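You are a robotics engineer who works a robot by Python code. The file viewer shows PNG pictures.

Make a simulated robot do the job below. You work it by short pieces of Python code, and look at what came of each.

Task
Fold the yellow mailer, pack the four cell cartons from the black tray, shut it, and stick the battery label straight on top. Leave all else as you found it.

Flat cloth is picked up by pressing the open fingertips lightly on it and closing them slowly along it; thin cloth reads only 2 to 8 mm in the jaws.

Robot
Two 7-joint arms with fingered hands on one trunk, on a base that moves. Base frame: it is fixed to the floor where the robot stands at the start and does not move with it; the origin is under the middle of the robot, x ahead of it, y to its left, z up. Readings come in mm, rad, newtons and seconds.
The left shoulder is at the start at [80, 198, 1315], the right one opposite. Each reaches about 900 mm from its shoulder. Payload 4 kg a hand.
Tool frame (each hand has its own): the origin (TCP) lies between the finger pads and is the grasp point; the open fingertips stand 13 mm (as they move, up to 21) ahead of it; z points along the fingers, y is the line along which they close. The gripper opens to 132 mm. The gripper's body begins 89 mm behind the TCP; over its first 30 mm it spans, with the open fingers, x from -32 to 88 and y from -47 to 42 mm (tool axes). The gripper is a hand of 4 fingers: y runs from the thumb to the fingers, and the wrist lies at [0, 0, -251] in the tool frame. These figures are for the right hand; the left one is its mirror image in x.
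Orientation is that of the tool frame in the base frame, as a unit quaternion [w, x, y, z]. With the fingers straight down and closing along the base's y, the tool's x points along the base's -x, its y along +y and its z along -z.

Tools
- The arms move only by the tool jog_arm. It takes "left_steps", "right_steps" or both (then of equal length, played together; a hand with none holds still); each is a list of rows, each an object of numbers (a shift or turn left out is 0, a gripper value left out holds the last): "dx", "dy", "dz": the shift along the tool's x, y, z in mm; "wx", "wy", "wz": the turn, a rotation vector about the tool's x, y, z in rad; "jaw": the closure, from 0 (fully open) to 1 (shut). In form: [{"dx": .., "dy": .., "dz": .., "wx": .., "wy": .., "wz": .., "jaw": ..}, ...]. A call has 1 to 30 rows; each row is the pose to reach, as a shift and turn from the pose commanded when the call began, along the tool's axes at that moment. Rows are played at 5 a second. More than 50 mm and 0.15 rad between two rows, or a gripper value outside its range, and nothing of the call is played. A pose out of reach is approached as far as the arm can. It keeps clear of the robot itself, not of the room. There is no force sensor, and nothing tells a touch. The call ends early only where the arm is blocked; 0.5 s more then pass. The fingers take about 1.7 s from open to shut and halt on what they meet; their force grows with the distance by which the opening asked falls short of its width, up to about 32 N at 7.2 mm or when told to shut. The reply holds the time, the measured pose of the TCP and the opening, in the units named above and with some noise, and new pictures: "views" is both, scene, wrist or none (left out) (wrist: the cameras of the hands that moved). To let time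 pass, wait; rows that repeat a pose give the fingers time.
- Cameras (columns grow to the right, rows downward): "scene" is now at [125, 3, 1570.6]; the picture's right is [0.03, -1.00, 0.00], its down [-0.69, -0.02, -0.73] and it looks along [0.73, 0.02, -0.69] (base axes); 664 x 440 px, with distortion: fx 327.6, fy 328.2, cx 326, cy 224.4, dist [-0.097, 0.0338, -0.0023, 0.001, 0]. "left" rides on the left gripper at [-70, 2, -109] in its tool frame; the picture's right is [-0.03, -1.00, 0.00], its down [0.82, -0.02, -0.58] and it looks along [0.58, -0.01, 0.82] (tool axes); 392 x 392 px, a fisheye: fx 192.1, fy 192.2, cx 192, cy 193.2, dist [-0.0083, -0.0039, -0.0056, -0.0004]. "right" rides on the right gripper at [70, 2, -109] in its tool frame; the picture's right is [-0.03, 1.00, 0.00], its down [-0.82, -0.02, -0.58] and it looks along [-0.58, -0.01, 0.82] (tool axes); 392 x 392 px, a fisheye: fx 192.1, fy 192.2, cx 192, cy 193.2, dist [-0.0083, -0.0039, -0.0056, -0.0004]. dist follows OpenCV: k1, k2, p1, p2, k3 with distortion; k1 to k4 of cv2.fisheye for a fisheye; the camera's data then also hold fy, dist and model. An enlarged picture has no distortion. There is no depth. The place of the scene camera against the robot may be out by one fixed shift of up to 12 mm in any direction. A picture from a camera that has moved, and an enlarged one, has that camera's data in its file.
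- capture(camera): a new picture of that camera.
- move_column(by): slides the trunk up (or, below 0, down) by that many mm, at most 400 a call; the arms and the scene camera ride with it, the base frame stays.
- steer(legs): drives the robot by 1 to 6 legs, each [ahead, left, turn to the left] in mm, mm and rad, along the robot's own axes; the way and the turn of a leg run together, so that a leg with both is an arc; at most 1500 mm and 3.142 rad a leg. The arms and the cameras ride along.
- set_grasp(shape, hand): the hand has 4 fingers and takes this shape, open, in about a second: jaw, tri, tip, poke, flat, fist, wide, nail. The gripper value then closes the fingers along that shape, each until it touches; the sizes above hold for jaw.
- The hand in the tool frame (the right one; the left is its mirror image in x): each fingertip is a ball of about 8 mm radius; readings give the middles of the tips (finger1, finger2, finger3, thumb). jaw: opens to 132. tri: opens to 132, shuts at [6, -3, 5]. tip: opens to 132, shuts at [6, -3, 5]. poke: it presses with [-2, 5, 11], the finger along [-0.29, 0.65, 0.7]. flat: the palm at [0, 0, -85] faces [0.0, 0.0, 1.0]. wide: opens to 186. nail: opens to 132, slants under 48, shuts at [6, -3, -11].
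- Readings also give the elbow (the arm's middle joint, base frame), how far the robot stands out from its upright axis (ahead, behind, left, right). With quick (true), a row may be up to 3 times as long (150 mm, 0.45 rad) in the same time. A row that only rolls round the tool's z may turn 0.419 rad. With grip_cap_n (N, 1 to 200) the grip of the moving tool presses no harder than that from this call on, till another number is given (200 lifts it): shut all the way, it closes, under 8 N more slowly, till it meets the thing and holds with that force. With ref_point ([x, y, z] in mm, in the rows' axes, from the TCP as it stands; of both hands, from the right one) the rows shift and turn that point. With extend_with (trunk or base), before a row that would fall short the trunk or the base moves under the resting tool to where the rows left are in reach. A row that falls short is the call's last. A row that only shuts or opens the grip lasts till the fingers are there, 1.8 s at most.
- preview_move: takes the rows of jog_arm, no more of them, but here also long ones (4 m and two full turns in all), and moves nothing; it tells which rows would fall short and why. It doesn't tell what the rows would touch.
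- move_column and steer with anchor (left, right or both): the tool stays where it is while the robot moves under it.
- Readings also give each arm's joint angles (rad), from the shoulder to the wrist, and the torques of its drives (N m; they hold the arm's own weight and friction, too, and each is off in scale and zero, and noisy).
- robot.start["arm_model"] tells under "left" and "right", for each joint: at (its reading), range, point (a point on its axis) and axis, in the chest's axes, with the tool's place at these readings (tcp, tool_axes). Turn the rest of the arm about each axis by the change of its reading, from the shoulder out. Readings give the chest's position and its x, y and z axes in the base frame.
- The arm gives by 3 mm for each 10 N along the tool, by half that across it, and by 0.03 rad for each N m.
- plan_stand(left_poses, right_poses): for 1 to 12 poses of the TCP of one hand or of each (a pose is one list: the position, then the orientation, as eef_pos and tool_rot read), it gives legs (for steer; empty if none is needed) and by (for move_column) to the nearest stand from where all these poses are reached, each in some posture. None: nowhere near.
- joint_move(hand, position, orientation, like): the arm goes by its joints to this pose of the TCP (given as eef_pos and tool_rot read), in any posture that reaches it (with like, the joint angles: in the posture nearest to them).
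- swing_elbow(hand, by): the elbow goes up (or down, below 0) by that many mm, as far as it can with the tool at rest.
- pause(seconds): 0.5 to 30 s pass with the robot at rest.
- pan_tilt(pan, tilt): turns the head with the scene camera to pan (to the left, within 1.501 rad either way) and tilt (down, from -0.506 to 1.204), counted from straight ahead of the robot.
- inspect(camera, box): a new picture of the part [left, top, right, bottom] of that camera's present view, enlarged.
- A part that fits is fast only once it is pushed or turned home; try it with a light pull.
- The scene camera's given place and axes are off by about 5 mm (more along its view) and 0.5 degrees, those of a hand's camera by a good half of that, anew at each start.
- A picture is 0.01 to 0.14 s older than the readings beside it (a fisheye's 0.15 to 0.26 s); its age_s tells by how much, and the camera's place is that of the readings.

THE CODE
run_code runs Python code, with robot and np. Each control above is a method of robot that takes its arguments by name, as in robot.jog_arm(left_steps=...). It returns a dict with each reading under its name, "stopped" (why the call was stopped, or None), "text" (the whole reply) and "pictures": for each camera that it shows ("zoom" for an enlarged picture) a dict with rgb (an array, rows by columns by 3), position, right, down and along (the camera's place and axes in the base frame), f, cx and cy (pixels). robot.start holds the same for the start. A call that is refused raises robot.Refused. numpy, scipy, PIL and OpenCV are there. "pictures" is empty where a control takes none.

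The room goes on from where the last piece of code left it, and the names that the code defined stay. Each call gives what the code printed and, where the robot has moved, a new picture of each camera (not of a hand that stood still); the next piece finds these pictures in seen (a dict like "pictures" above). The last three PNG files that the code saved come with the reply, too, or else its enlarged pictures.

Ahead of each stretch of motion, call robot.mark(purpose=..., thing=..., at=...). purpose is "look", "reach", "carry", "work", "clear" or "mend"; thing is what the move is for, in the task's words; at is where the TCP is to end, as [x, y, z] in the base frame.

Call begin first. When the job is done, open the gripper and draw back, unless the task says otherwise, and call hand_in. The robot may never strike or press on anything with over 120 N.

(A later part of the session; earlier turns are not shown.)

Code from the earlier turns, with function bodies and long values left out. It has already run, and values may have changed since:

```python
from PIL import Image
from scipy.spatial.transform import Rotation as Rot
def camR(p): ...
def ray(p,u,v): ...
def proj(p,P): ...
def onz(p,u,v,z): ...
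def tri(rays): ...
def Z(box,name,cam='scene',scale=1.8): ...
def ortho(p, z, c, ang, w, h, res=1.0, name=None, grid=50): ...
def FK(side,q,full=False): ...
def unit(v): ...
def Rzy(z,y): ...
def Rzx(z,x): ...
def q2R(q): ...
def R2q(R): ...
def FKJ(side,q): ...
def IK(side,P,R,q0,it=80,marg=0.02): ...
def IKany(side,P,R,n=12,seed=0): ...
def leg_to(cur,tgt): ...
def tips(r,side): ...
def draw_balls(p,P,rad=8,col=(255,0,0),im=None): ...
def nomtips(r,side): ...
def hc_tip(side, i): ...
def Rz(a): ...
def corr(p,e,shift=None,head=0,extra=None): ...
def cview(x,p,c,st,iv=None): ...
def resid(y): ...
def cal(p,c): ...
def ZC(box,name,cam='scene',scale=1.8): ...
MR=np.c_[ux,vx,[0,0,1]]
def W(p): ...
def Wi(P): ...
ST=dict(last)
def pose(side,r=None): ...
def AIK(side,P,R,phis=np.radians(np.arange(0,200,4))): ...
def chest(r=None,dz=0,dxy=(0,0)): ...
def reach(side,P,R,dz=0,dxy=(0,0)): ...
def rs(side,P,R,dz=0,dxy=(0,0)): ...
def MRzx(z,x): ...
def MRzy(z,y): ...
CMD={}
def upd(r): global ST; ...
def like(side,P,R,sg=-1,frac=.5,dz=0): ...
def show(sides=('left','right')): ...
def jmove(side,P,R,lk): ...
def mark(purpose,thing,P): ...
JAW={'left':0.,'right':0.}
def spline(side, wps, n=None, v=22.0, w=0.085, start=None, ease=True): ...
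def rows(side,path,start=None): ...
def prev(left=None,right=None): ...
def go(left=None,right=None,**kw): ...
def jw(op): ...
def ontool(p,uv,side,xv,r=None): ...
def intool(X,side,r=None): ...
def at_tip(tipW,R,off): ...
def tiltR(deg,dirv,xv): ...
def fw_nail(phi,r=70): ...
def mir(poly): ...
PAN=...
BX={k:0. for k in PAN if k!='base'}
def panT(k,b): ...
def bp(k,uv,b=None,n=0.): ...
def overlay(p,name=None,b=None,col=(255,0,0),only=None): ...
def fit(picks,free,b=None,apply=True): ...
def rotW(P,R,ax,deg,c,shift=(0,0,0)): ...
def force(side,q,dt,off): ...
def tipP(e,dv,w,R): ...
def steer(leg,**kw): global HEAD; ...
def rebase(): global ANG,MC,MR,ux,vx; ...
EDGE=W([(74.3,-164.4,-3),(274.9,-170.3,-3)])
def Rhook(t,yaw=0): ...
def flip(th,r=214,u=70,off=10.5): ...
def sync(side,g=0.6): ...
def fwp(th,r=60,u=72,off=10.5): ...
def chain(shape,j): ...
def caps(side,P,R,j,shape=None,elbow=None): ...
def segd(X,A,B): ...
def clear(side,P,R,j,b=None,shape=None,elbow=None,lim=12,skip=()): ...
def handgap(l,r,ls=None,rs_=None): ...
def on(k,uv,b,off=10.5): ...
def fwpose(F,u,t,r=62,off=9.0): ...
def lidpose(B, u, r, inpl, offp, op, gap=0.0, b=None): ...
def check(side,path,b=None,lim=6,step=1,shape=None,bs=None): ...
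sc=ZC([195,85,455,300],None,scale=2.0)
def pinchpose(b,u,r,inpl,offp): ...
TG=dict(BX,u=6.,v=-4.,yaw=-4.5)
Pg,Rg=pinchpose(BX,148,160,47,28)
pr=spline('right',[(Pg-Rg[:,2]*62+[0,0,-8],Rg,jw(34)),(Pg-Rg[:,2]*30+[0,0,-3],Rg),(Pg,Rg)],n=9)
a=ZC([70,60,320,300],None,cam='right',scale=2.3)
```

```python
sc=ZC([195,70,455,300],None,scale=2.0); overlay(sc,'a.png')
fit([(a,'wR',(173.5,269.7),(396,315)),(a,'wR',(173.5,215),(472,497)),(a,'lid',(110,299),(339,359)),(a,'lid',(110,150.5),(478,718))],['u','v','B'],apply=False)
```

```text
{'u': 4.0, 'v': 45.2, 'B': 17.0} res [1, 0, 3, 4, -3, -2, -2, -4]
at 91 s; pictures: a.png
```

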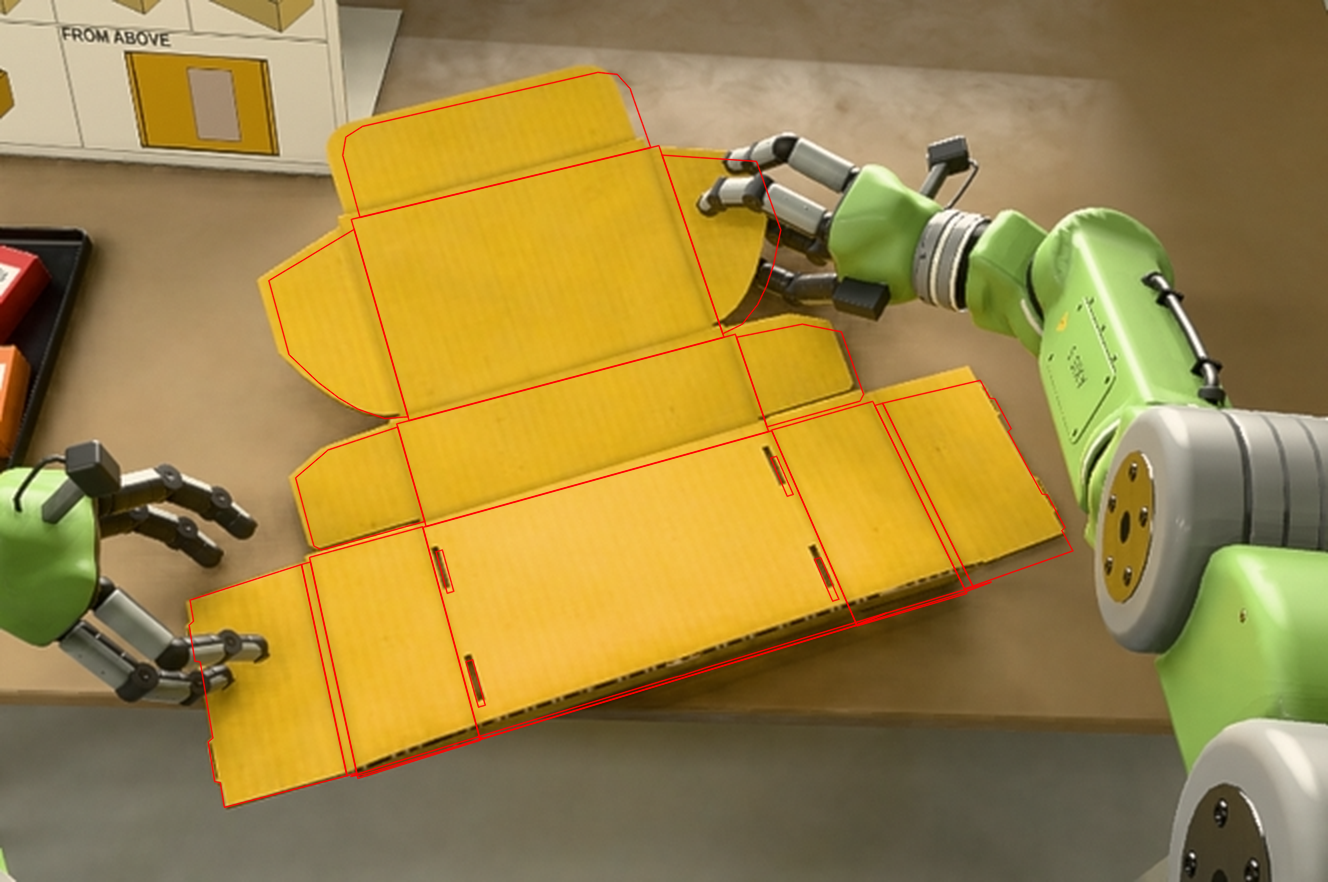

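```python
fit([(sc,'base',(-114.4,-24.8),(468,655)),(sc,'base',(-114.4,-56.2),(481,702)),(sc,'base',(-114.4,56.2),(434,547)),(sc,'base',(114.4,56.2),(765,447)),(sc,'base',(114.4,-24.8),(812,545)),(sc,'iR',(271.7,70.7),(970,366)),(sc,'iR',(271.7,-70.7),(1066,535)),(sc,'iL',(-271.7,-70.7),(226,806)),
(sc,'wL',(-173.5,269.7),(258,278)),(sc,'lid',(-110,299),(339,217)),(a,'wR',(173.5,269.7),(396,315)),(a,'wR',(173.5,215),(472,497))],['B','u','v','yaw'])
sync('right',.7)
Pg,Rg=pinchpose(BX,149,163,46,28); print(Wi(Pg),Wi(CMD['right'][0]))
pr=spline('right',[(Pg,Rg,jw(25))],n=3)+[(Pg,Rg,1.0)]
check('right',pr,lim=3)
go(None,pr,grip_cap_n=12); show()
TG=dict(BX,u=6.,v=-2.,yaw=-4.5)
bs=[dict(BX,**{k:BX[k]+(TG[k]-BX[k])*t for k in('u','v','yaw')}) for t in(.25,.5,.75,1)]
pr2=spline('right',[pinchpose(b,149,163,46,28) for b in bs],n=12)
Q=Rz(np.radians(TG['yaw'])); RL3=MR@Q@Rzx((.62,.03,-.78),(0,0,-1)); PL3=at_tip(bp('iL',(-240,12),TG,3.5),RL3,(18,0,5))
pl2=spline('left',[(CMD['left'][0]+[0,0,22],),(PL3+[0,0,26],RL3,jw(72))],n=6); pl2+=[pl2[-1]]*7
pr2=[(*CMD['right'],1.0)]*2+pr2; pl2+=[pl2[-1]]; pl2+=spline('left',[(PL3,)],start=pl2[-1],n=4)
print(len(pl2),len(pr2),prev(pl2,pr2))
```

```text
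{'B': 17.5, 'u': 14.5, 'v': 42.7, 'yaw': 16.7} res [0, 1, 0, -1, 0, 0, 0, 0, 0, 1, -2, 0, -1, -2, 0, 2, -3, 0, -3, -3, -2, -3, 5, 4]
[ 94.4 305.4  49.5] [102.4 297.2  45.8]
   right 3 {'wR:tip-': -2, 'wR:mid+': -1}
left tcp [-233.5   20.7   25. ] err [-1.1 -0.4  6.3] rot [-12.  -3.   1.] open 69.7 q [0.62, -0.44, 1.4, 0.6, 1.47, -2.27, 0.53] tq [0.8, 4.95, 9.82, 2.91, -1.52, -0.82, -0.47]
   tips [[-225.6, 65.8, 31.7], [-252.0, 60.4, 8.4], [-235.1, -24.0, 10.1], [-209.1, -17.3, 33.4]]
right tcp [ 94.7 303.5  50.7] err [ 0.3 -1.9  1.2] rot [-0.  5.  2.] open 1.7 q [0.1, 0.83, 0.06, 0.21, 1.87, -1.26, 1.3] tq [1.09, 19.08, 9.39, 5.16, 0.93, -0.06, 0.06]
   tips [[101.6, 322.7, 46.1], [84.1, 292.3, 38.0], [80.3, 290.3, 52.7], [97.9, 321.4, 60.3]]
18 14 every row is in reach
left fingertips at the last pose, as now bent (base frame): [[678.0, -232.0, 770.0], [669.0, -206.0, 747.0], [588.0, -233.0, 747.0], [598.0, -260.0, 769.0]] || every row is in reach
right fingertips at the last pose, as now bent (base frame): [[964.0, -544.0, 790.0], [934.0, -526.0, 782.0], [933.0, -522.0, 796.0], [964.0, -539.0, 803.0]]
at 94 s; pictures: scene, right
```

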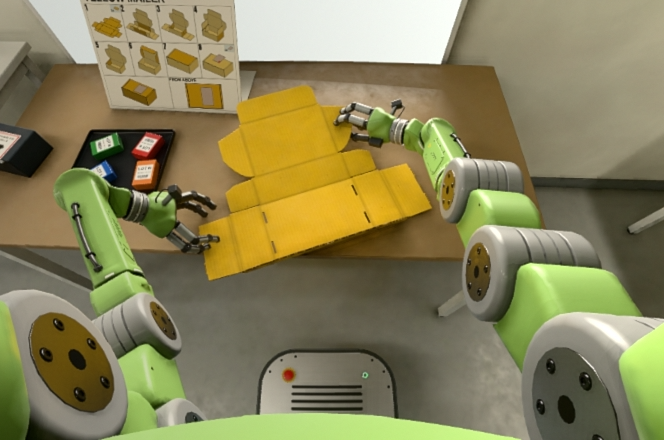

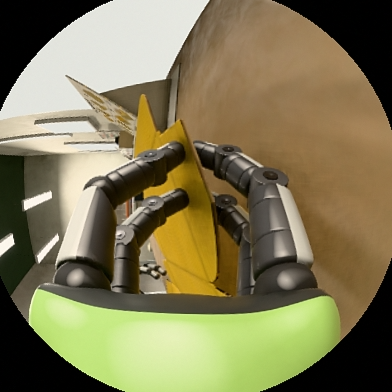

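```python
mark('mend','yellow mailer: slide it square to the table edge',pr2[-1][0])
go(pl2[:14],pr2); show(); BX.update(TG)
sc=ZC([195,70,455,300],None,scale=2.0); overlay(sc,'a.png')
```

```text
left tcp [-222.6   28.    46.3] err [-1.2 -0.4  1.3] rot [-0. -3.  0.] open 71.0 q [0.55, -0.3, 1.42, 0.46, 1.54, -2.44, 0.51] tq [0.06, 10.81, 17.15, 5.8, 0.54, 0.52, -0.03]
   tips [[-204.5, 70.0, 53.4], [-231.6, 71.1, 30.3], [-234.7, -15.8, 31.3], [-206.8, -15.5, 53.8]]
right tcp [175.9 211.5  50.4] err [ 0.4 -2.5  0.9] rot [-2. -2. -3.] open 1.7 q [0.21, -0.18, 0.68, 0.96, 1.58, -1.01, 1.71] tq [0.63, 11.01, 9.02, 6.02, 0.91, 0.4, 0.03]
   tips [[189.5, 226.8, 45.8], [162.1, 202.9, 37.8], [158.3, 204.4, 52.0], [185.4, 226.9, 60.0]]
at 97 s; pictures: scene, right, left, a.png
```

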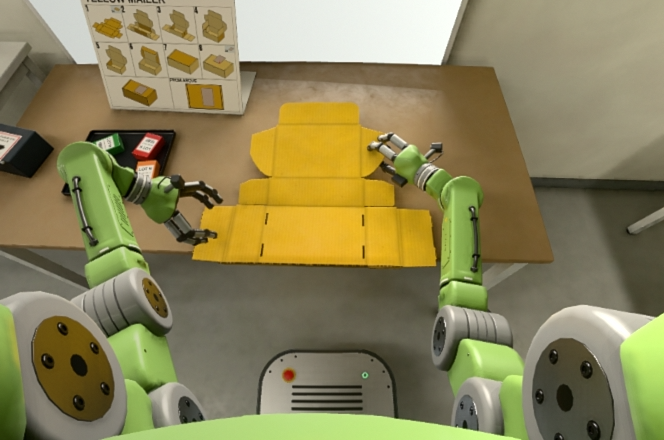

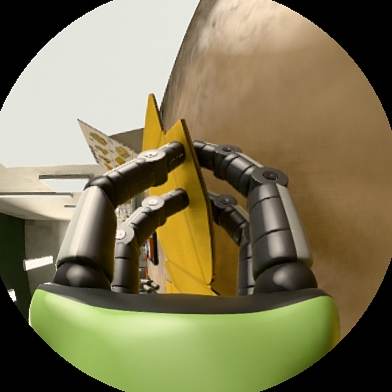

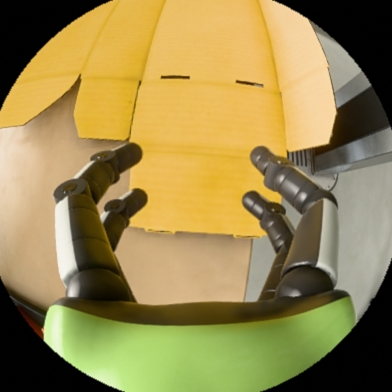

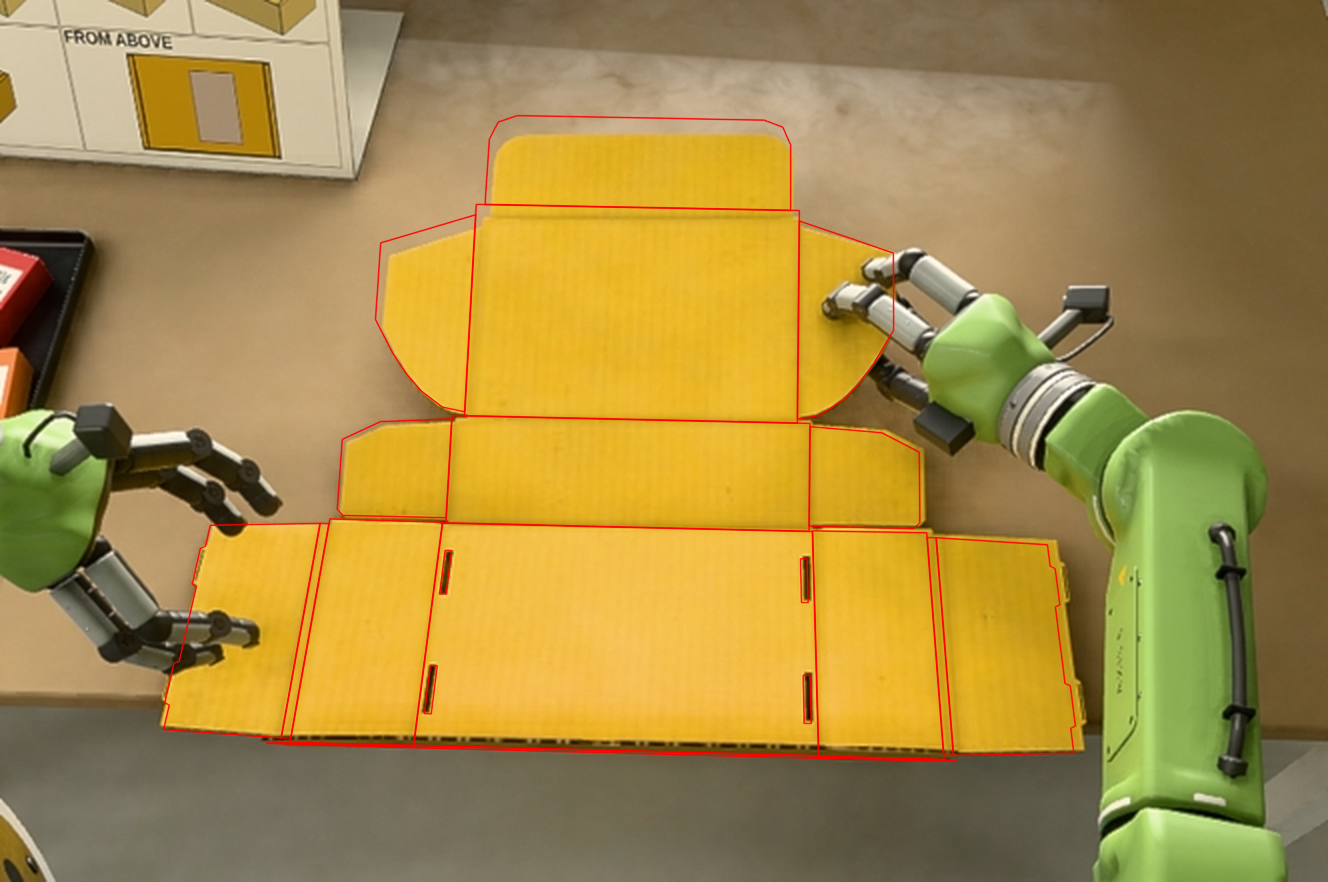

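```python
mark('reach','yellow mailer: hold its side panel down',PL3)
go(pl2[14:]); show()
sc=ZC([195,70,455,300],None,scale=2.0); overlay(sc,'a.png')
print([ontool(sc,(945,428),'right',xv) for xv in(-35,-45,-55)])
print([intool(onz(sc,945,428,743+w),'right') for w in(20,40,60,80)])
```

```text
left tcp [-222.9   28.5   25. ] err [-1.5 -0.   6. ] rot [5. 0. 1.] open 70.6 q [0.55, -0.26, 1.32, 0.48, 1.49, -2.37, 0.44] tq [1.21, 6.76, 11.06, 3.1, -1.57, -0.73, -0.15]
   tips [[-204.7, 70.4, 32.3], [-232.7, 70.9, 10.1], [-235.1, -16.3, 9.7], [-207.1, -15.1, 32.2]]
right tcp [175.8 211.7  50. ] err [ 0.3 -2.2  0.5] rot [ 3.  3. -1.] open 1.7 q [0.21, -0.17, 0.67, 0.96, 1.59, -1.0, 1.7] tq [1.6, 11.02, 9.78, 6.33, 0.84, 0.51, 0.11]
   tips [[189.3, 227.1, 45.4], [162.0, 203.2, 37.4], [158.2, 204.6, 51.7], [185.3, 227.2, 59.6]]
[array([ -35. ,   15.1, -110.1]), array([ -45. ,   -7.8, -124.5]), array([ -55. ,  -30.7, -139. ])]
[array([-19.3,  50.9, -87.5]), array([-27.9,  31.2, -99.9]), array([ -36.6,   11.5, -112.4]), array([ -45.2,   -8.3, -124.8])]
at 99 s; pictures: scene, left, a.png
```

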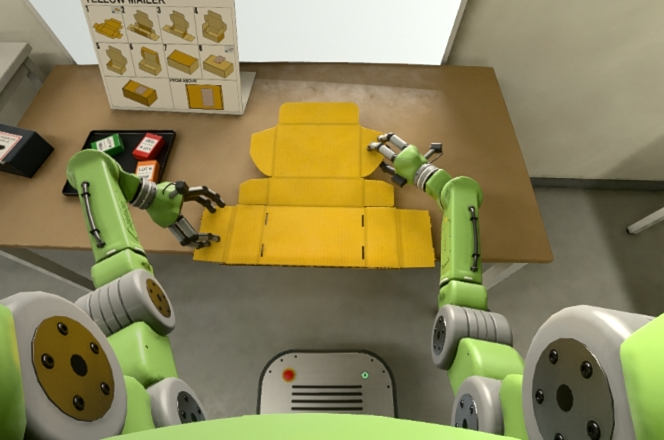

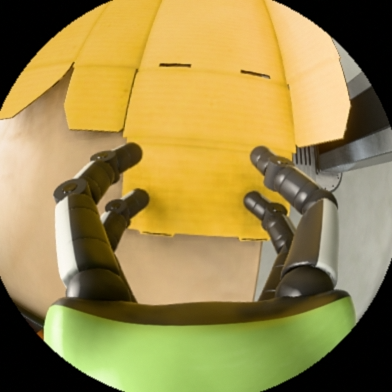

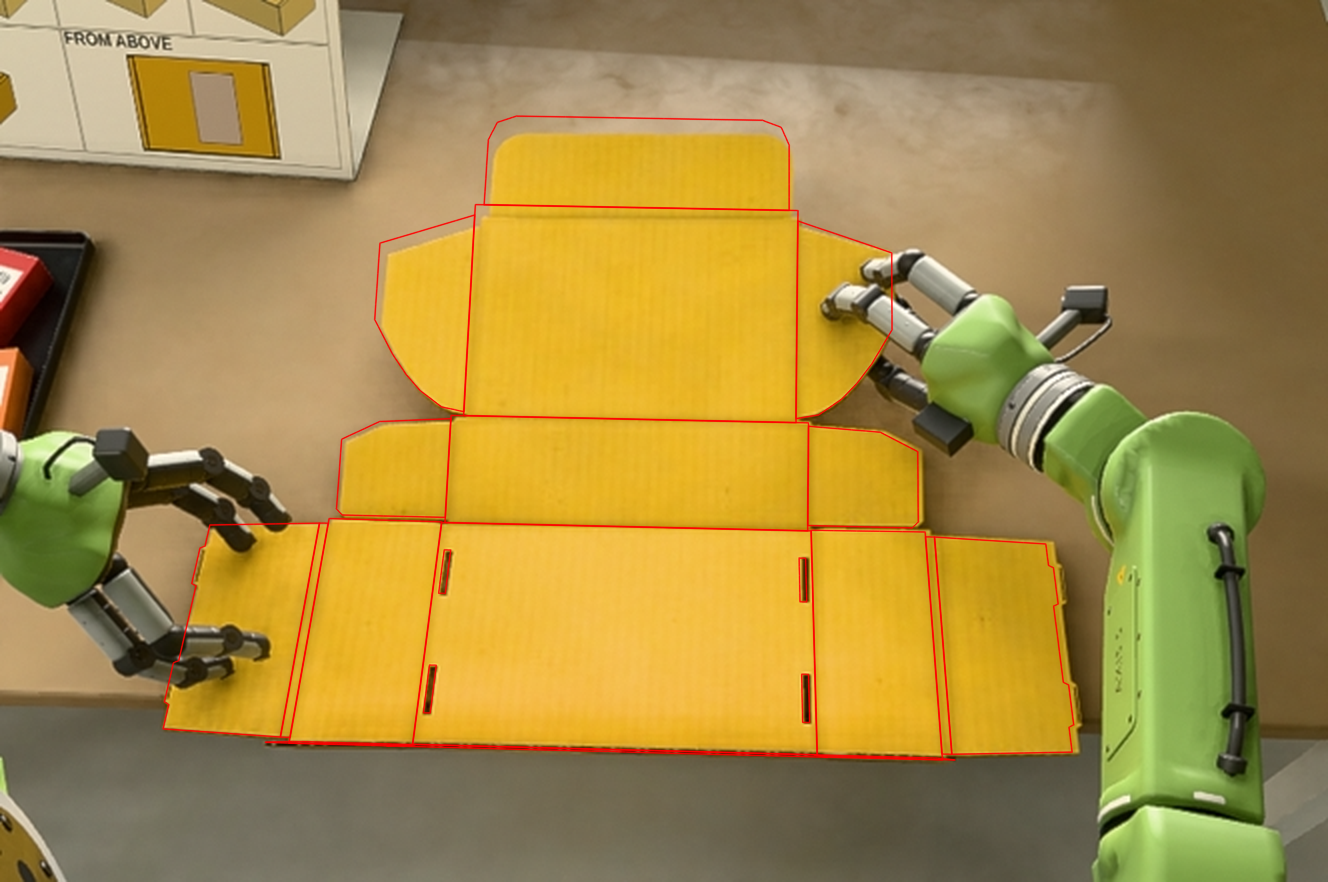

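```python
BX.update(u=6.7,v=-2.,B=16.); rebase(); print(Wi(EDGE))
_caps=caps
def caps(side,P,R,j,shape=None,elbow=None):
    m=1 if side=='right' else -1
    return _caps(side,P,R,j,shape,elbow)+[('block',P+R@np.array([-40*m,-8,-118.]),P+R@np.array([-40*m,8,-118.]),13)]
OP=32
KEY=[(20,146,162,42,24,1),(30,132,162,32,17,0),(45,120,158,20,13,0),(62,112,152,8,12,0),(80,108,146,-7,11,0),(100,105,141,-20,7,0),(120,105,139,-27,-2,0),(132,105,139,-28,-10,0),(141,105,139,-28,-15,0)]
wp=[(*lidpose(B,u,r,i,o,OP,g),jw(OP)) for B,u,r,i,o,g in KEY]
for k,w_ in zip(KEY,wp): print(k[0],clear('right',*w_,dict(BX,B=k[0]),lim=8),clear('left',*pose('left'),JAW['left'],dict(BX,B=k[0]),skip=('iL','sL','oL'),elbow=ST['left_elbow']))
pr=spline('right',wp[:6],n=22); print(prev(None,pr))
```

```text
[[ 69.9 -51.3  -3. ]
 [270.6 -51.2  -3. ]]
20 {'wR:tip+': 1, 'wR:mid+': -2} {'table:tip-': 4}
30 {'lid:tip+': 6, 'wR:tip+': 0, 'wR:prox+': 1} {'table:tip-': 4}
45 {'lid:tip+': 1, 'wR:tip+': 0, 'wR:prox+': 2} {'table:tip-': 4}
62 {'lid:tip+': 0, 'wR:tip+': 0, 'wR:prox+': 1} {'table:tip-': 4}
80 {'lid:tip+': 0, 'wR:tip+': 0, 'wR:prox+': -1} {'table:tip-': 4}
100 {'lid:tip+': 0, 'lid:mid+': 7, 'wR:tip+': 0, 'wR:prox+': 0} {'table:tip-': 4}
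120 {'lid:tip+': 0, 'wR:tip+': 0, 'wR:palm': 7} {'table:tip-': 4}
132 {'lid:tip+': 0, 'wR:tip+': 0} {'table:tip-': 4}
141 {'lid:tip+': 0, 'wR:tip+': 0} {'table:tip-': 4}
every row is in reach
right fingertips at the last pose, as now bent (base frame): [[752.0, -536.0, 899.0], [763.0, -547.0, 866.0], [749.0, -550.0, 863.0], [739.0, -539.0, 896.0]]
at 99 s; pictures: scene
```

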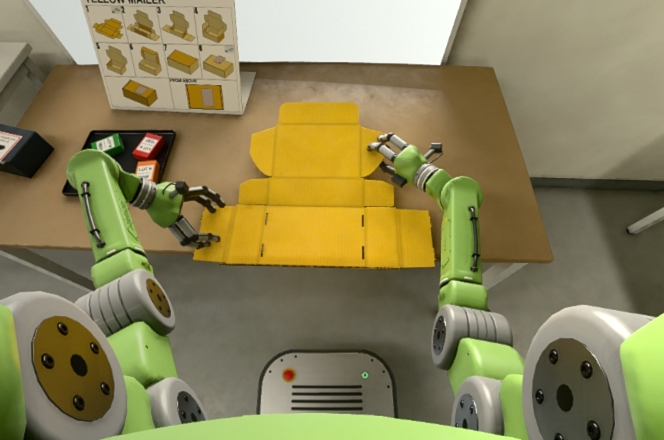

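```python
mark('work','yellow mailer: fold the back wall up',pr[-1][0])
go(None,pr); show(); BX['B']=100
sc=ZC([195,110,455,300],None,scale=2.0); overlay(sc,'a.png')
a=ZC([50,0,330,290],None,cam='left',scale=2.3); overlay(a,'b.png')
```

```text
left tcp [-232.1   12.5   26.2] err [-2.4  0.   7.2] rot [-1.  5. -6.] open 71.9 q [0.55, -0.26, 1.32, 0.48, 1.49, -2.38, 0.45] tq [-0.2, 5.89, 10.52, 3.33, -0.75, 0.34, -0.12]
   tips [[-217.0, 55.7, 33.1], [-245.3, 57.1, 10.9], [-241.2, -33.1, 11.2], [-213.2, -29.7, 33.6]]
right tcp [107.8  36.3 140. ] err [ 0.9 -1.7  2.5] rot [ 0.  0. -2.] open 31.0 q [0.33, -0.3, 0.66, 1.48, 2.05, -2.18, 0.76] tq [-0.4, 7.35, 7.37, 4.93, 1.28, 0.32, 0.04]
   tips [[99.4, 57.5, 160.1], [112.2, 62.9, 126.0], [107.5, 17.5, 116.1], [94.8, 11.6, 149.6]]
at 103 s; pictures: scene, right, a.png, b.png
```

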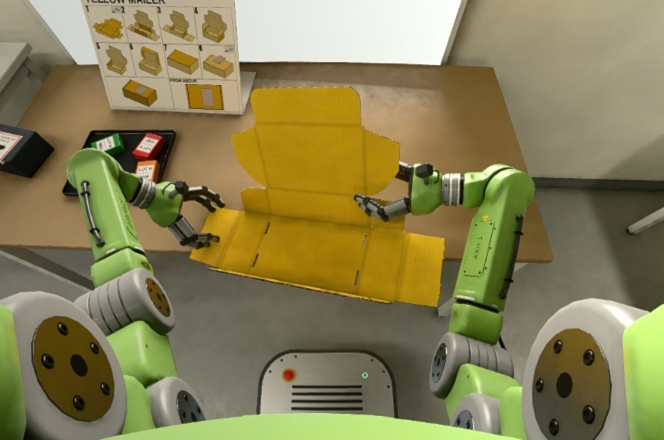

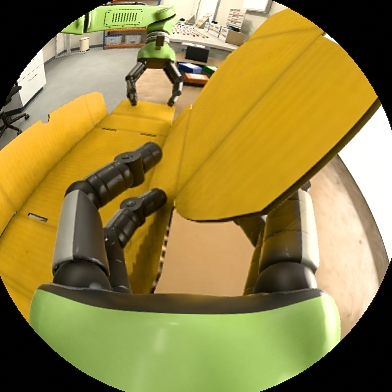

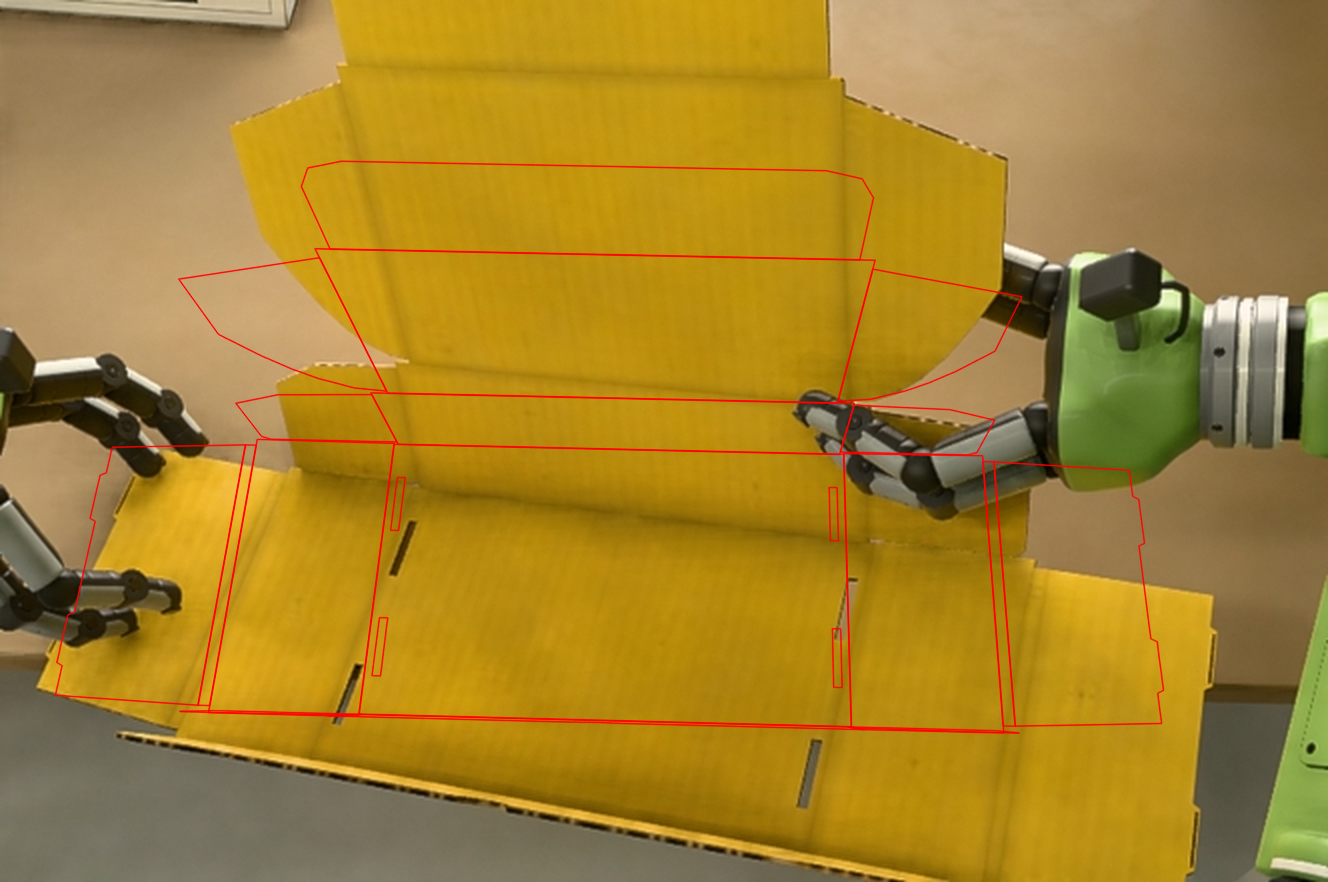

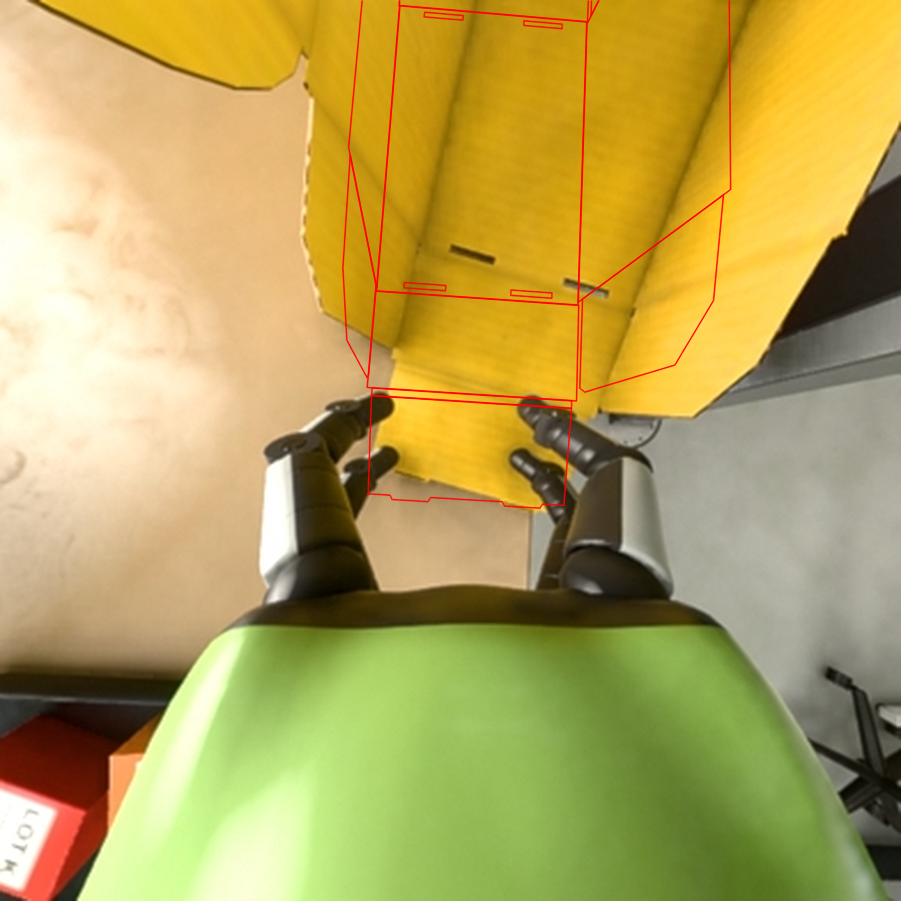

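```python
BX['roll']=0.
def panT(k,b):
    if k=='base':
        R=Rz(np.radians(b['yaw']))@Rot.from_rotvec([0,-np.radians(b.get('roll',0)),0]).as_matrix(); Rp=Rot.from_rotvec([-np.radians(b['pitch']),0,0]).as_matrix(); c=np.array([0,76.5,0])
        return R@Rp,np.array([b['u'],b['v'],b['w']])+R@(c-Rp@c)
    par,p,a,_=PAN[k]; R,t=panT(par,b); p=np.array([*p,0.]); Rh=Rot.from_rotvec(np.array([*a,0.])*np.radians(b[k])).as_matrix()
    return R@Rh,t+R@(p-Rh@p)
ar=cal(seen['right'],'right')
pk=[(sc,'base',(-114.4,56.2),(412,521)),(sc,'base',(-114.4,24.8),(394,575)),(sc,'base',(-114.4,-24.8),(359,664)),(sc,'base',(-114.4,-56.2),(337,723)),(sc,'base',(114.4,56.2),(853,578)),(sc,'base',(114.4,24.8),(839,638)),(sc,'base',(114.4,-24.8),(817,740)),(sc,'base',(114.4,-56.2),(803,807)),
(sc,'iR',(271.7,70.7),(1213,596)),(sc,'iL',(-271.7,-70.7),(37,686)),(sc,'oL',(-194.5,-77.6),(176,731)),(sc,'wL',(-173.5,269.7),(230,126)),(sc,'wR',(173.5,269.7),(1007,159)),(sc,'lid',(110,299),(844,78)),(sc,'lid',(-110,299),(337,65)),(sc,'eBL',(-190,131),(277,381)),(sc,'eFL',(-190,-131.3),(117,735)),
(a,'base',(-114.4,56.2),(450,248)),(a,'base',(-114.4,24.8),(494,261)),(a,'base',(-114.4,-24.8),(564,282)),(a,'base',(-114.4,-56.2),(608,295)),(a,'eFL',(-190,-131.3),(694,416)),(a,'eBL',(-190,131),(322,311)),(a,'lid',(-110,150.5),(303,49)),(a,'oL',(-194.5,77.6),(392,360))]
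BX.update(B=75,yaw=-9,v=-35,roll=5,w=15)
fit(pk,['u','v','w','yaw','roll','pitch','B','lid','F','oL','sL','wR']); overlay(sc,'a.png'); overlay(a,'b.png')
print(force('left',ST['left_joint angles'],np.array(ST['left_joint torques'])-np.array([0.06,10.81,17.15,5.8,0.54,0.52,-0.03]),(22,0,10)))
```

```text
{'u': -4.6, 'v': -57.3, 'w': 41.3, 'yaw': -12.8, 'roll': 12.2, 'pitch': -0.1, 'B': 63.7, 'lid': 4.2, 'F': 69.8, 'oL': 2.7, 'sL': 7.7, 'wR': 2.2} res [2, -1, 0, -1, 1, -1, 1, 0, 2, 0, 2, 1, 2, 0, 1, 1, 3, 0, 0, 0, -1, 4, -2, -3, 2, 1, 0, 0, -1, -2, -1, -1, -2, -2, 0, 1, 0, 1, 0, 1, 0, 1, 1, 4, -2, 1, 2, 2, -1, -2]
(array([-1.1, -3.3, 15.8]), [0.42, -0.35, -1.05, 0.62, 0.08, -0.04, -0.02])
at 103 s; pictures: a.png, b.png
```

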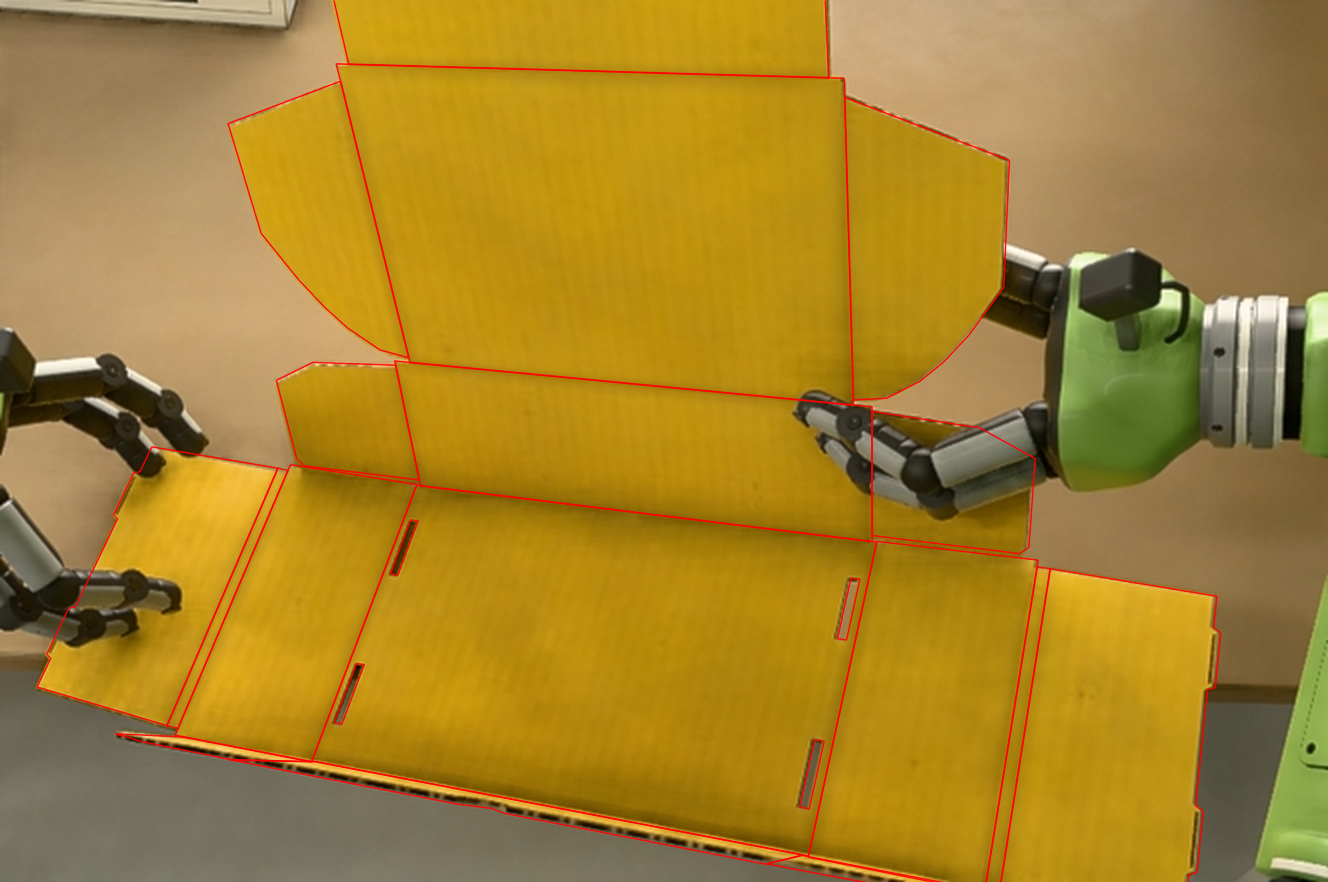

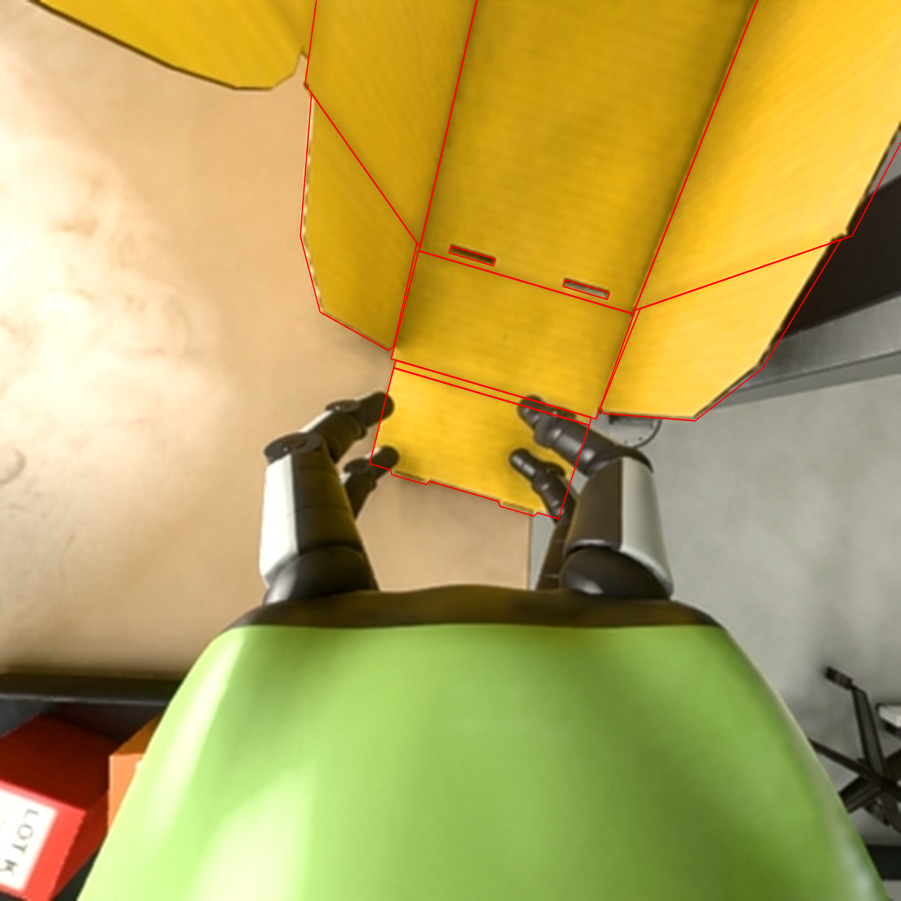

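```python
def flat(k,X,b=None):
    R,t=panT(k,b or BX); return (Wi(X)-t)@R
print(flat('lid',tips(ST,'right'))); print(flat('B',tips(ST,'right')))
Rl,_=panT('B',BX); print(np.round(Rl.T@MR.T@pose('right')[1],2))
print(flat('iL',tips(ST,'left')))
def wallpinch(b,u,r,inpl,offp,k='B',n=-1.2):
    Rl,t=panT(k,b); i,o=np.radians([inpl,offp])
    d=Rl@np.array([-np.cos(i)*np.cos(o),np.sin(i)*np.cos(o),-np.sin(o)]); x=Rl@np.array([np.sin(i),np.cos(i),0])
    R=MRzx(d,x); return at_tip(bp(k,(u,76.5+r),b,n),R,(0,0,5)),R
FL=dict(BX,u=0.,v=10.,w=0.,yaw=0.,roll=0.,pitch=0.,lid=0.,oL=0.,sL=0.,wR=0.)
for i,o in((-10,10),(-20,5),(-20,15),(-30,10)):
    print('inpl',i,'offp',o)
    for b in [BX]+[dict(FL,B=B) for B in(45,64,90,115,140)]:
        P,R=wallpinch(b,102,76,i,o); print('  ',round(b['B']),np.round(MR.T@R[:,2],2).tolist(),{k:v for k,v in clear('right',P,R,jw(2),b,lim=8).items() if 'tip' not in k or k[0] in 'bo'},rs('right',P,R).split('|')[1])
```

```text
[[ 99.4 191.3 -11.3]
 [103.2 161.3 -32.3]
 [106.4 134.3   5.7]
 [102.7 163.7  26.8]]
[[ 99.4 192.1  -8.2]
 [103.2 163.7 -31.3]
 [106.4 134.    4.6]
 [102.7 161.7  27.8]]
[[-0.1 -0.1 -1. ]
 [ 0.8  0.6 -0.1]
 [ 0.6 -0.8 -0. ]]
[[-235.    63.1   30.9]
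 [-263.6   58.1    9.6]
 [-239.6  -28.9    9.3]
 [-212.4  -19.4   30.8]]
inpl -10 offp 10
   64 [-0.86, 0.28, -0.43] {'eBR:mid+': 8}  n6 q1 0.3 q5 1.7..1.9 q6 -2.1..-1.9 q7 1.1..1.5
   45 [-0.97, 0.0, -0.24] {'eBR:mid+': 8, 'wR:mid+': 8}  n5 q1 0.3 q5 2.0..2.0 q6 -2.2..-2.1 q7 1.0..1.3
   64 [-0.97, 0.08, -0.23] {'eBR:mid+': 8, 'wR:mid+': 8}  n5 q1 0.3 q5 2.0..2.0 q6 -2.1..-2.0 q7 0.7..1.0
   90 [-0.97, 0.17, -0.17] {'eBR:mid+': 8, 'wR:mid+': 8}  n6 q1 0.3 q5 2.0..2.1 q6 -2.1..-2.0 q7 0.2..0.6
   115 [-0.97, 0.23, -0.08] {'eBR:mid+': 8, 'wR:mid+': 8}  n6 q1 0.3 q5 2.1..2.2 q6 -2.0..-2.0 q7 -0.3..0.1
   140 [-0.97, 0.24, 0.02] {'base:mid-': 8, 'eBR:mid+': 8, 'wR:mid+': 8, 'oR:prox-': -2, 'sR:palm': -2, 'iR:palm': -4, 'table:wrist': -5}  n6 q1 0.4 q5 2.2..2.3 q6 -2.1..-2.1 q7 -0.8..-0.4
inpl -20 offp 5
   64 [-0.84, 0.12, -0.53] {'wR:cam': -3}  n6 q1 0.3 q5 1.7..2.0 q6 -2.4..-2.1 q7 1.2..1.7
   45 [-0.94, -0.18, -0.3] {'wR:cam': -1}  n5 q1 0.2 q5 1.8..2.0 q6 -2.3..-2.1 q7 0.8..1.2
   64 [-0.94, -0.07, -0.34] {'wR:cam': -1}  n5 q1 0.2 q5 1.9..2.0 q6 -2.3..-2.1 q7 0.8..1.2
   90 [-0.94, 0.09, -0.34] {'wR:cam': -1}  n6 q1 0.3 q5 1.9..2.0 q6 -2.2..-2.0 q7 0.3..0.8
   115 [-0.94, 0.22, -0.27] {'wR:cam': -1}  n9 q1 0.3 q5 1.9..2.0 q6 -2.0..-1.8 q7 -0.3..0.3
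   140 [-0.94, 0.32, -0.15] {'wR:cam': -1, 'oR:prox-': 7}  n7 q1 0.4 q5 2.0..2.0 q6 -1.9..-1.8 q7 -0.9..-0.4
inpl -20 offp 15
   64 [-0.76, 0.26, -0.59] {'eBR:mid+': 6, 'wR:cam': 3}  n6 q1 0.2 q5 1.5..1.7 q6 -2.2..-1.9 q7 1.2..1.7
   45 [-0.91, -0.05, -0.42] {'lid:mid+': 7, 'eBR:mid+': 6, 'wR:prox+': 4}  n6 q1 0.2 q5 1.8..1.9 q6 -2.2..-2.0 q7 1.0..1.4
   64 [-0.91, 0.09, -0.41] {'lid:mid+': 7, 'eBR:mid+': 6, 'wR:prox+': 4}  n6 q1 0.2 q5 1.8..1.9 q6 -2.1..-1.9 q7 0.7..1.2
   90 [-0.91, 0.26, -0.33] {'lid:mid+': 7, 'eBR:mid+': 6, 'wR:prox+': 4}  n7 q1 0.3 q5 1.8..1.9 q6 -1.9..-1.7 q7 0.2..0.6
   115 [-0.91, 0.37, -0.19] {'lid:mid+': 7, 'eBR:mid+': 6, 'wR:prox+': 4}  n8 q1 0.3 q5 1.9..1.9 q6 -1.8..-1.7 q7 -0.4..0.1
   140 [-0.91, 0.42, -0.01] {'lid:mid+': 7, 'eBR:mid+': 6, 'wR:prox+': 4, 'oR:prox-': 0, 'sR:palm': 0, 'iR:palm': 0, 'table:prox-': 3}  n7 q1 0.4 q5 2.1..2.2 q6 -1.8..-1.8 q7 -1.0..-0.5
inpl -30 offp 10
   64 [-0.72, 0.1, -0.69] {'eBR:mid+': 8, 'wR:cam': -11}  n6 q1 0.2 q5 1.6..2.0 q6 -2.6..-2.2 q7 1.4..2.0
   45 [-0.85, -0.23, -0.47] {'lid:mid+': 8, 'eBR:mid+': 8, 'wR:palm': -1}  n3 q1 0.2 q5 1.7..1.9 q6 -2.3..-2.2 q7 1.1..1.3
   64 [-0.85, -0.06, -0.52] {'lid:mid+': 8, 'eBR:mid+': 8, 'wR:palm': -1}  n5 q1 0.2 q5 1.7..1.9 q6 -2.3..-2.1 q7 0.9..1.2
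   90 [-0.85, 0.17, -0.49] {'lid:mid+': 8, 'eBR:mid+': 8, 'wR:palm': -1}  n7 q1 0.2 q5 1.6..1.8 q6 -2.1..-1.8 q7 0.3..0.8
   115 [-0.85, 0.37, -0.37] {'lid:mid+': 8, 'eBR:mid+': 8, 'wR:palm': -1}  n7 q1 0.3 q5 1.7..1.7 q6 -1.8..-1.6 q7 -0.3..0.2
   140 [-0.85, 0.49, -0.18] {'lid:mid+': 8, 'eBR:mid+': 8, 'wR:palm': -1, 'oR:prox-': 8}  n8 q1 0.4 q5 1.9..1.9 q6 -1.6..-1.6 q7 -0.9..-0.5
at 103 s; pictures: none, as the robot has not moved
```

```python
Pg,Rg=wallpinch(BX,106,70,-18,5,n=5); Pg2,_=wallpinch(BX,106,70,-18,5,n=-1.2)
Pm,Rm_=wallpinch(BX,105,84,-10,2,n=12)
pr=spline('right',[(Pm,Rm_,jw(32)),(Pg,Rg,jw(20)),(Pg2,Rg,jw(5))],n=9)+[(Pg2,Rg,1.0)]
for i in(2,4,6,8): print(i,clear('right',*pr[i],lim=4))
print(prev(None,pr))
mark('mend','yellow mailer: pinch its back wall',Pg2)
go(None,pr,grip_cap_n=25); show()
sc=ZC([175,80,465,330],None,scale=2.0); overlay(sc,'a.png')
a=ZC([50,0,330,290],None,cam='left',scale=2.3); overlay(a,'b.png')
```

```text
2 {'lid:tip+': 2}
4 {'lid:tip+': 3}
6 {'B:tip+': 1, 'lid:tip+': 3, 'eBR:tip+': 4}
8 {'B:tip+': 1, 'lid:tip-': 0, 'eBR:tip+': 3}
every row is in reach
right fingertips at the last pose, as now bent (base frame): [[771.0, -544.0, 874.0], [757.0, -563.0, 846.0], [713.0, -557.0, 865.0], [727.0, -539.0, 892.0]]
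left tcp [-232.5   12.9   24.8] err [-2.8  0.5  5.8] rot [ 1.  1. -4.] open 69.3 q [0.55, -0.26, 1.32, 0.48, 1.49, -2.38, 0.45] tq [0.44, 6.34, 10.0, 2.94, -1.13, -0.35, -0.13]
   tips [[-217.5, 56.1, 31.9], [-245.3, 54.6, 9.9], [-242.0, -27.6, 10.3], [-213.6, -29.3, 32.2]]
right tcp [111.3  25.8 129.1] err [-0.6 -2.   2. ] rot [-5.  4. -4.] open 19.0 q [0.29, -0.4, 0.87, 1.44, 1.93, -2.3, 1.56] tq [1.02, 8.12, 8.7, 5.61, 0.91, 0.57, -0.1]
   tips [[108.5, 41.3, 140.2], [121.2, 20.5, 114.0], [114.7, 9.6, 118.5], [101.9, 28.9, 145.2]]
at 106 s; pictures: scene, right, a.png, b.png
```

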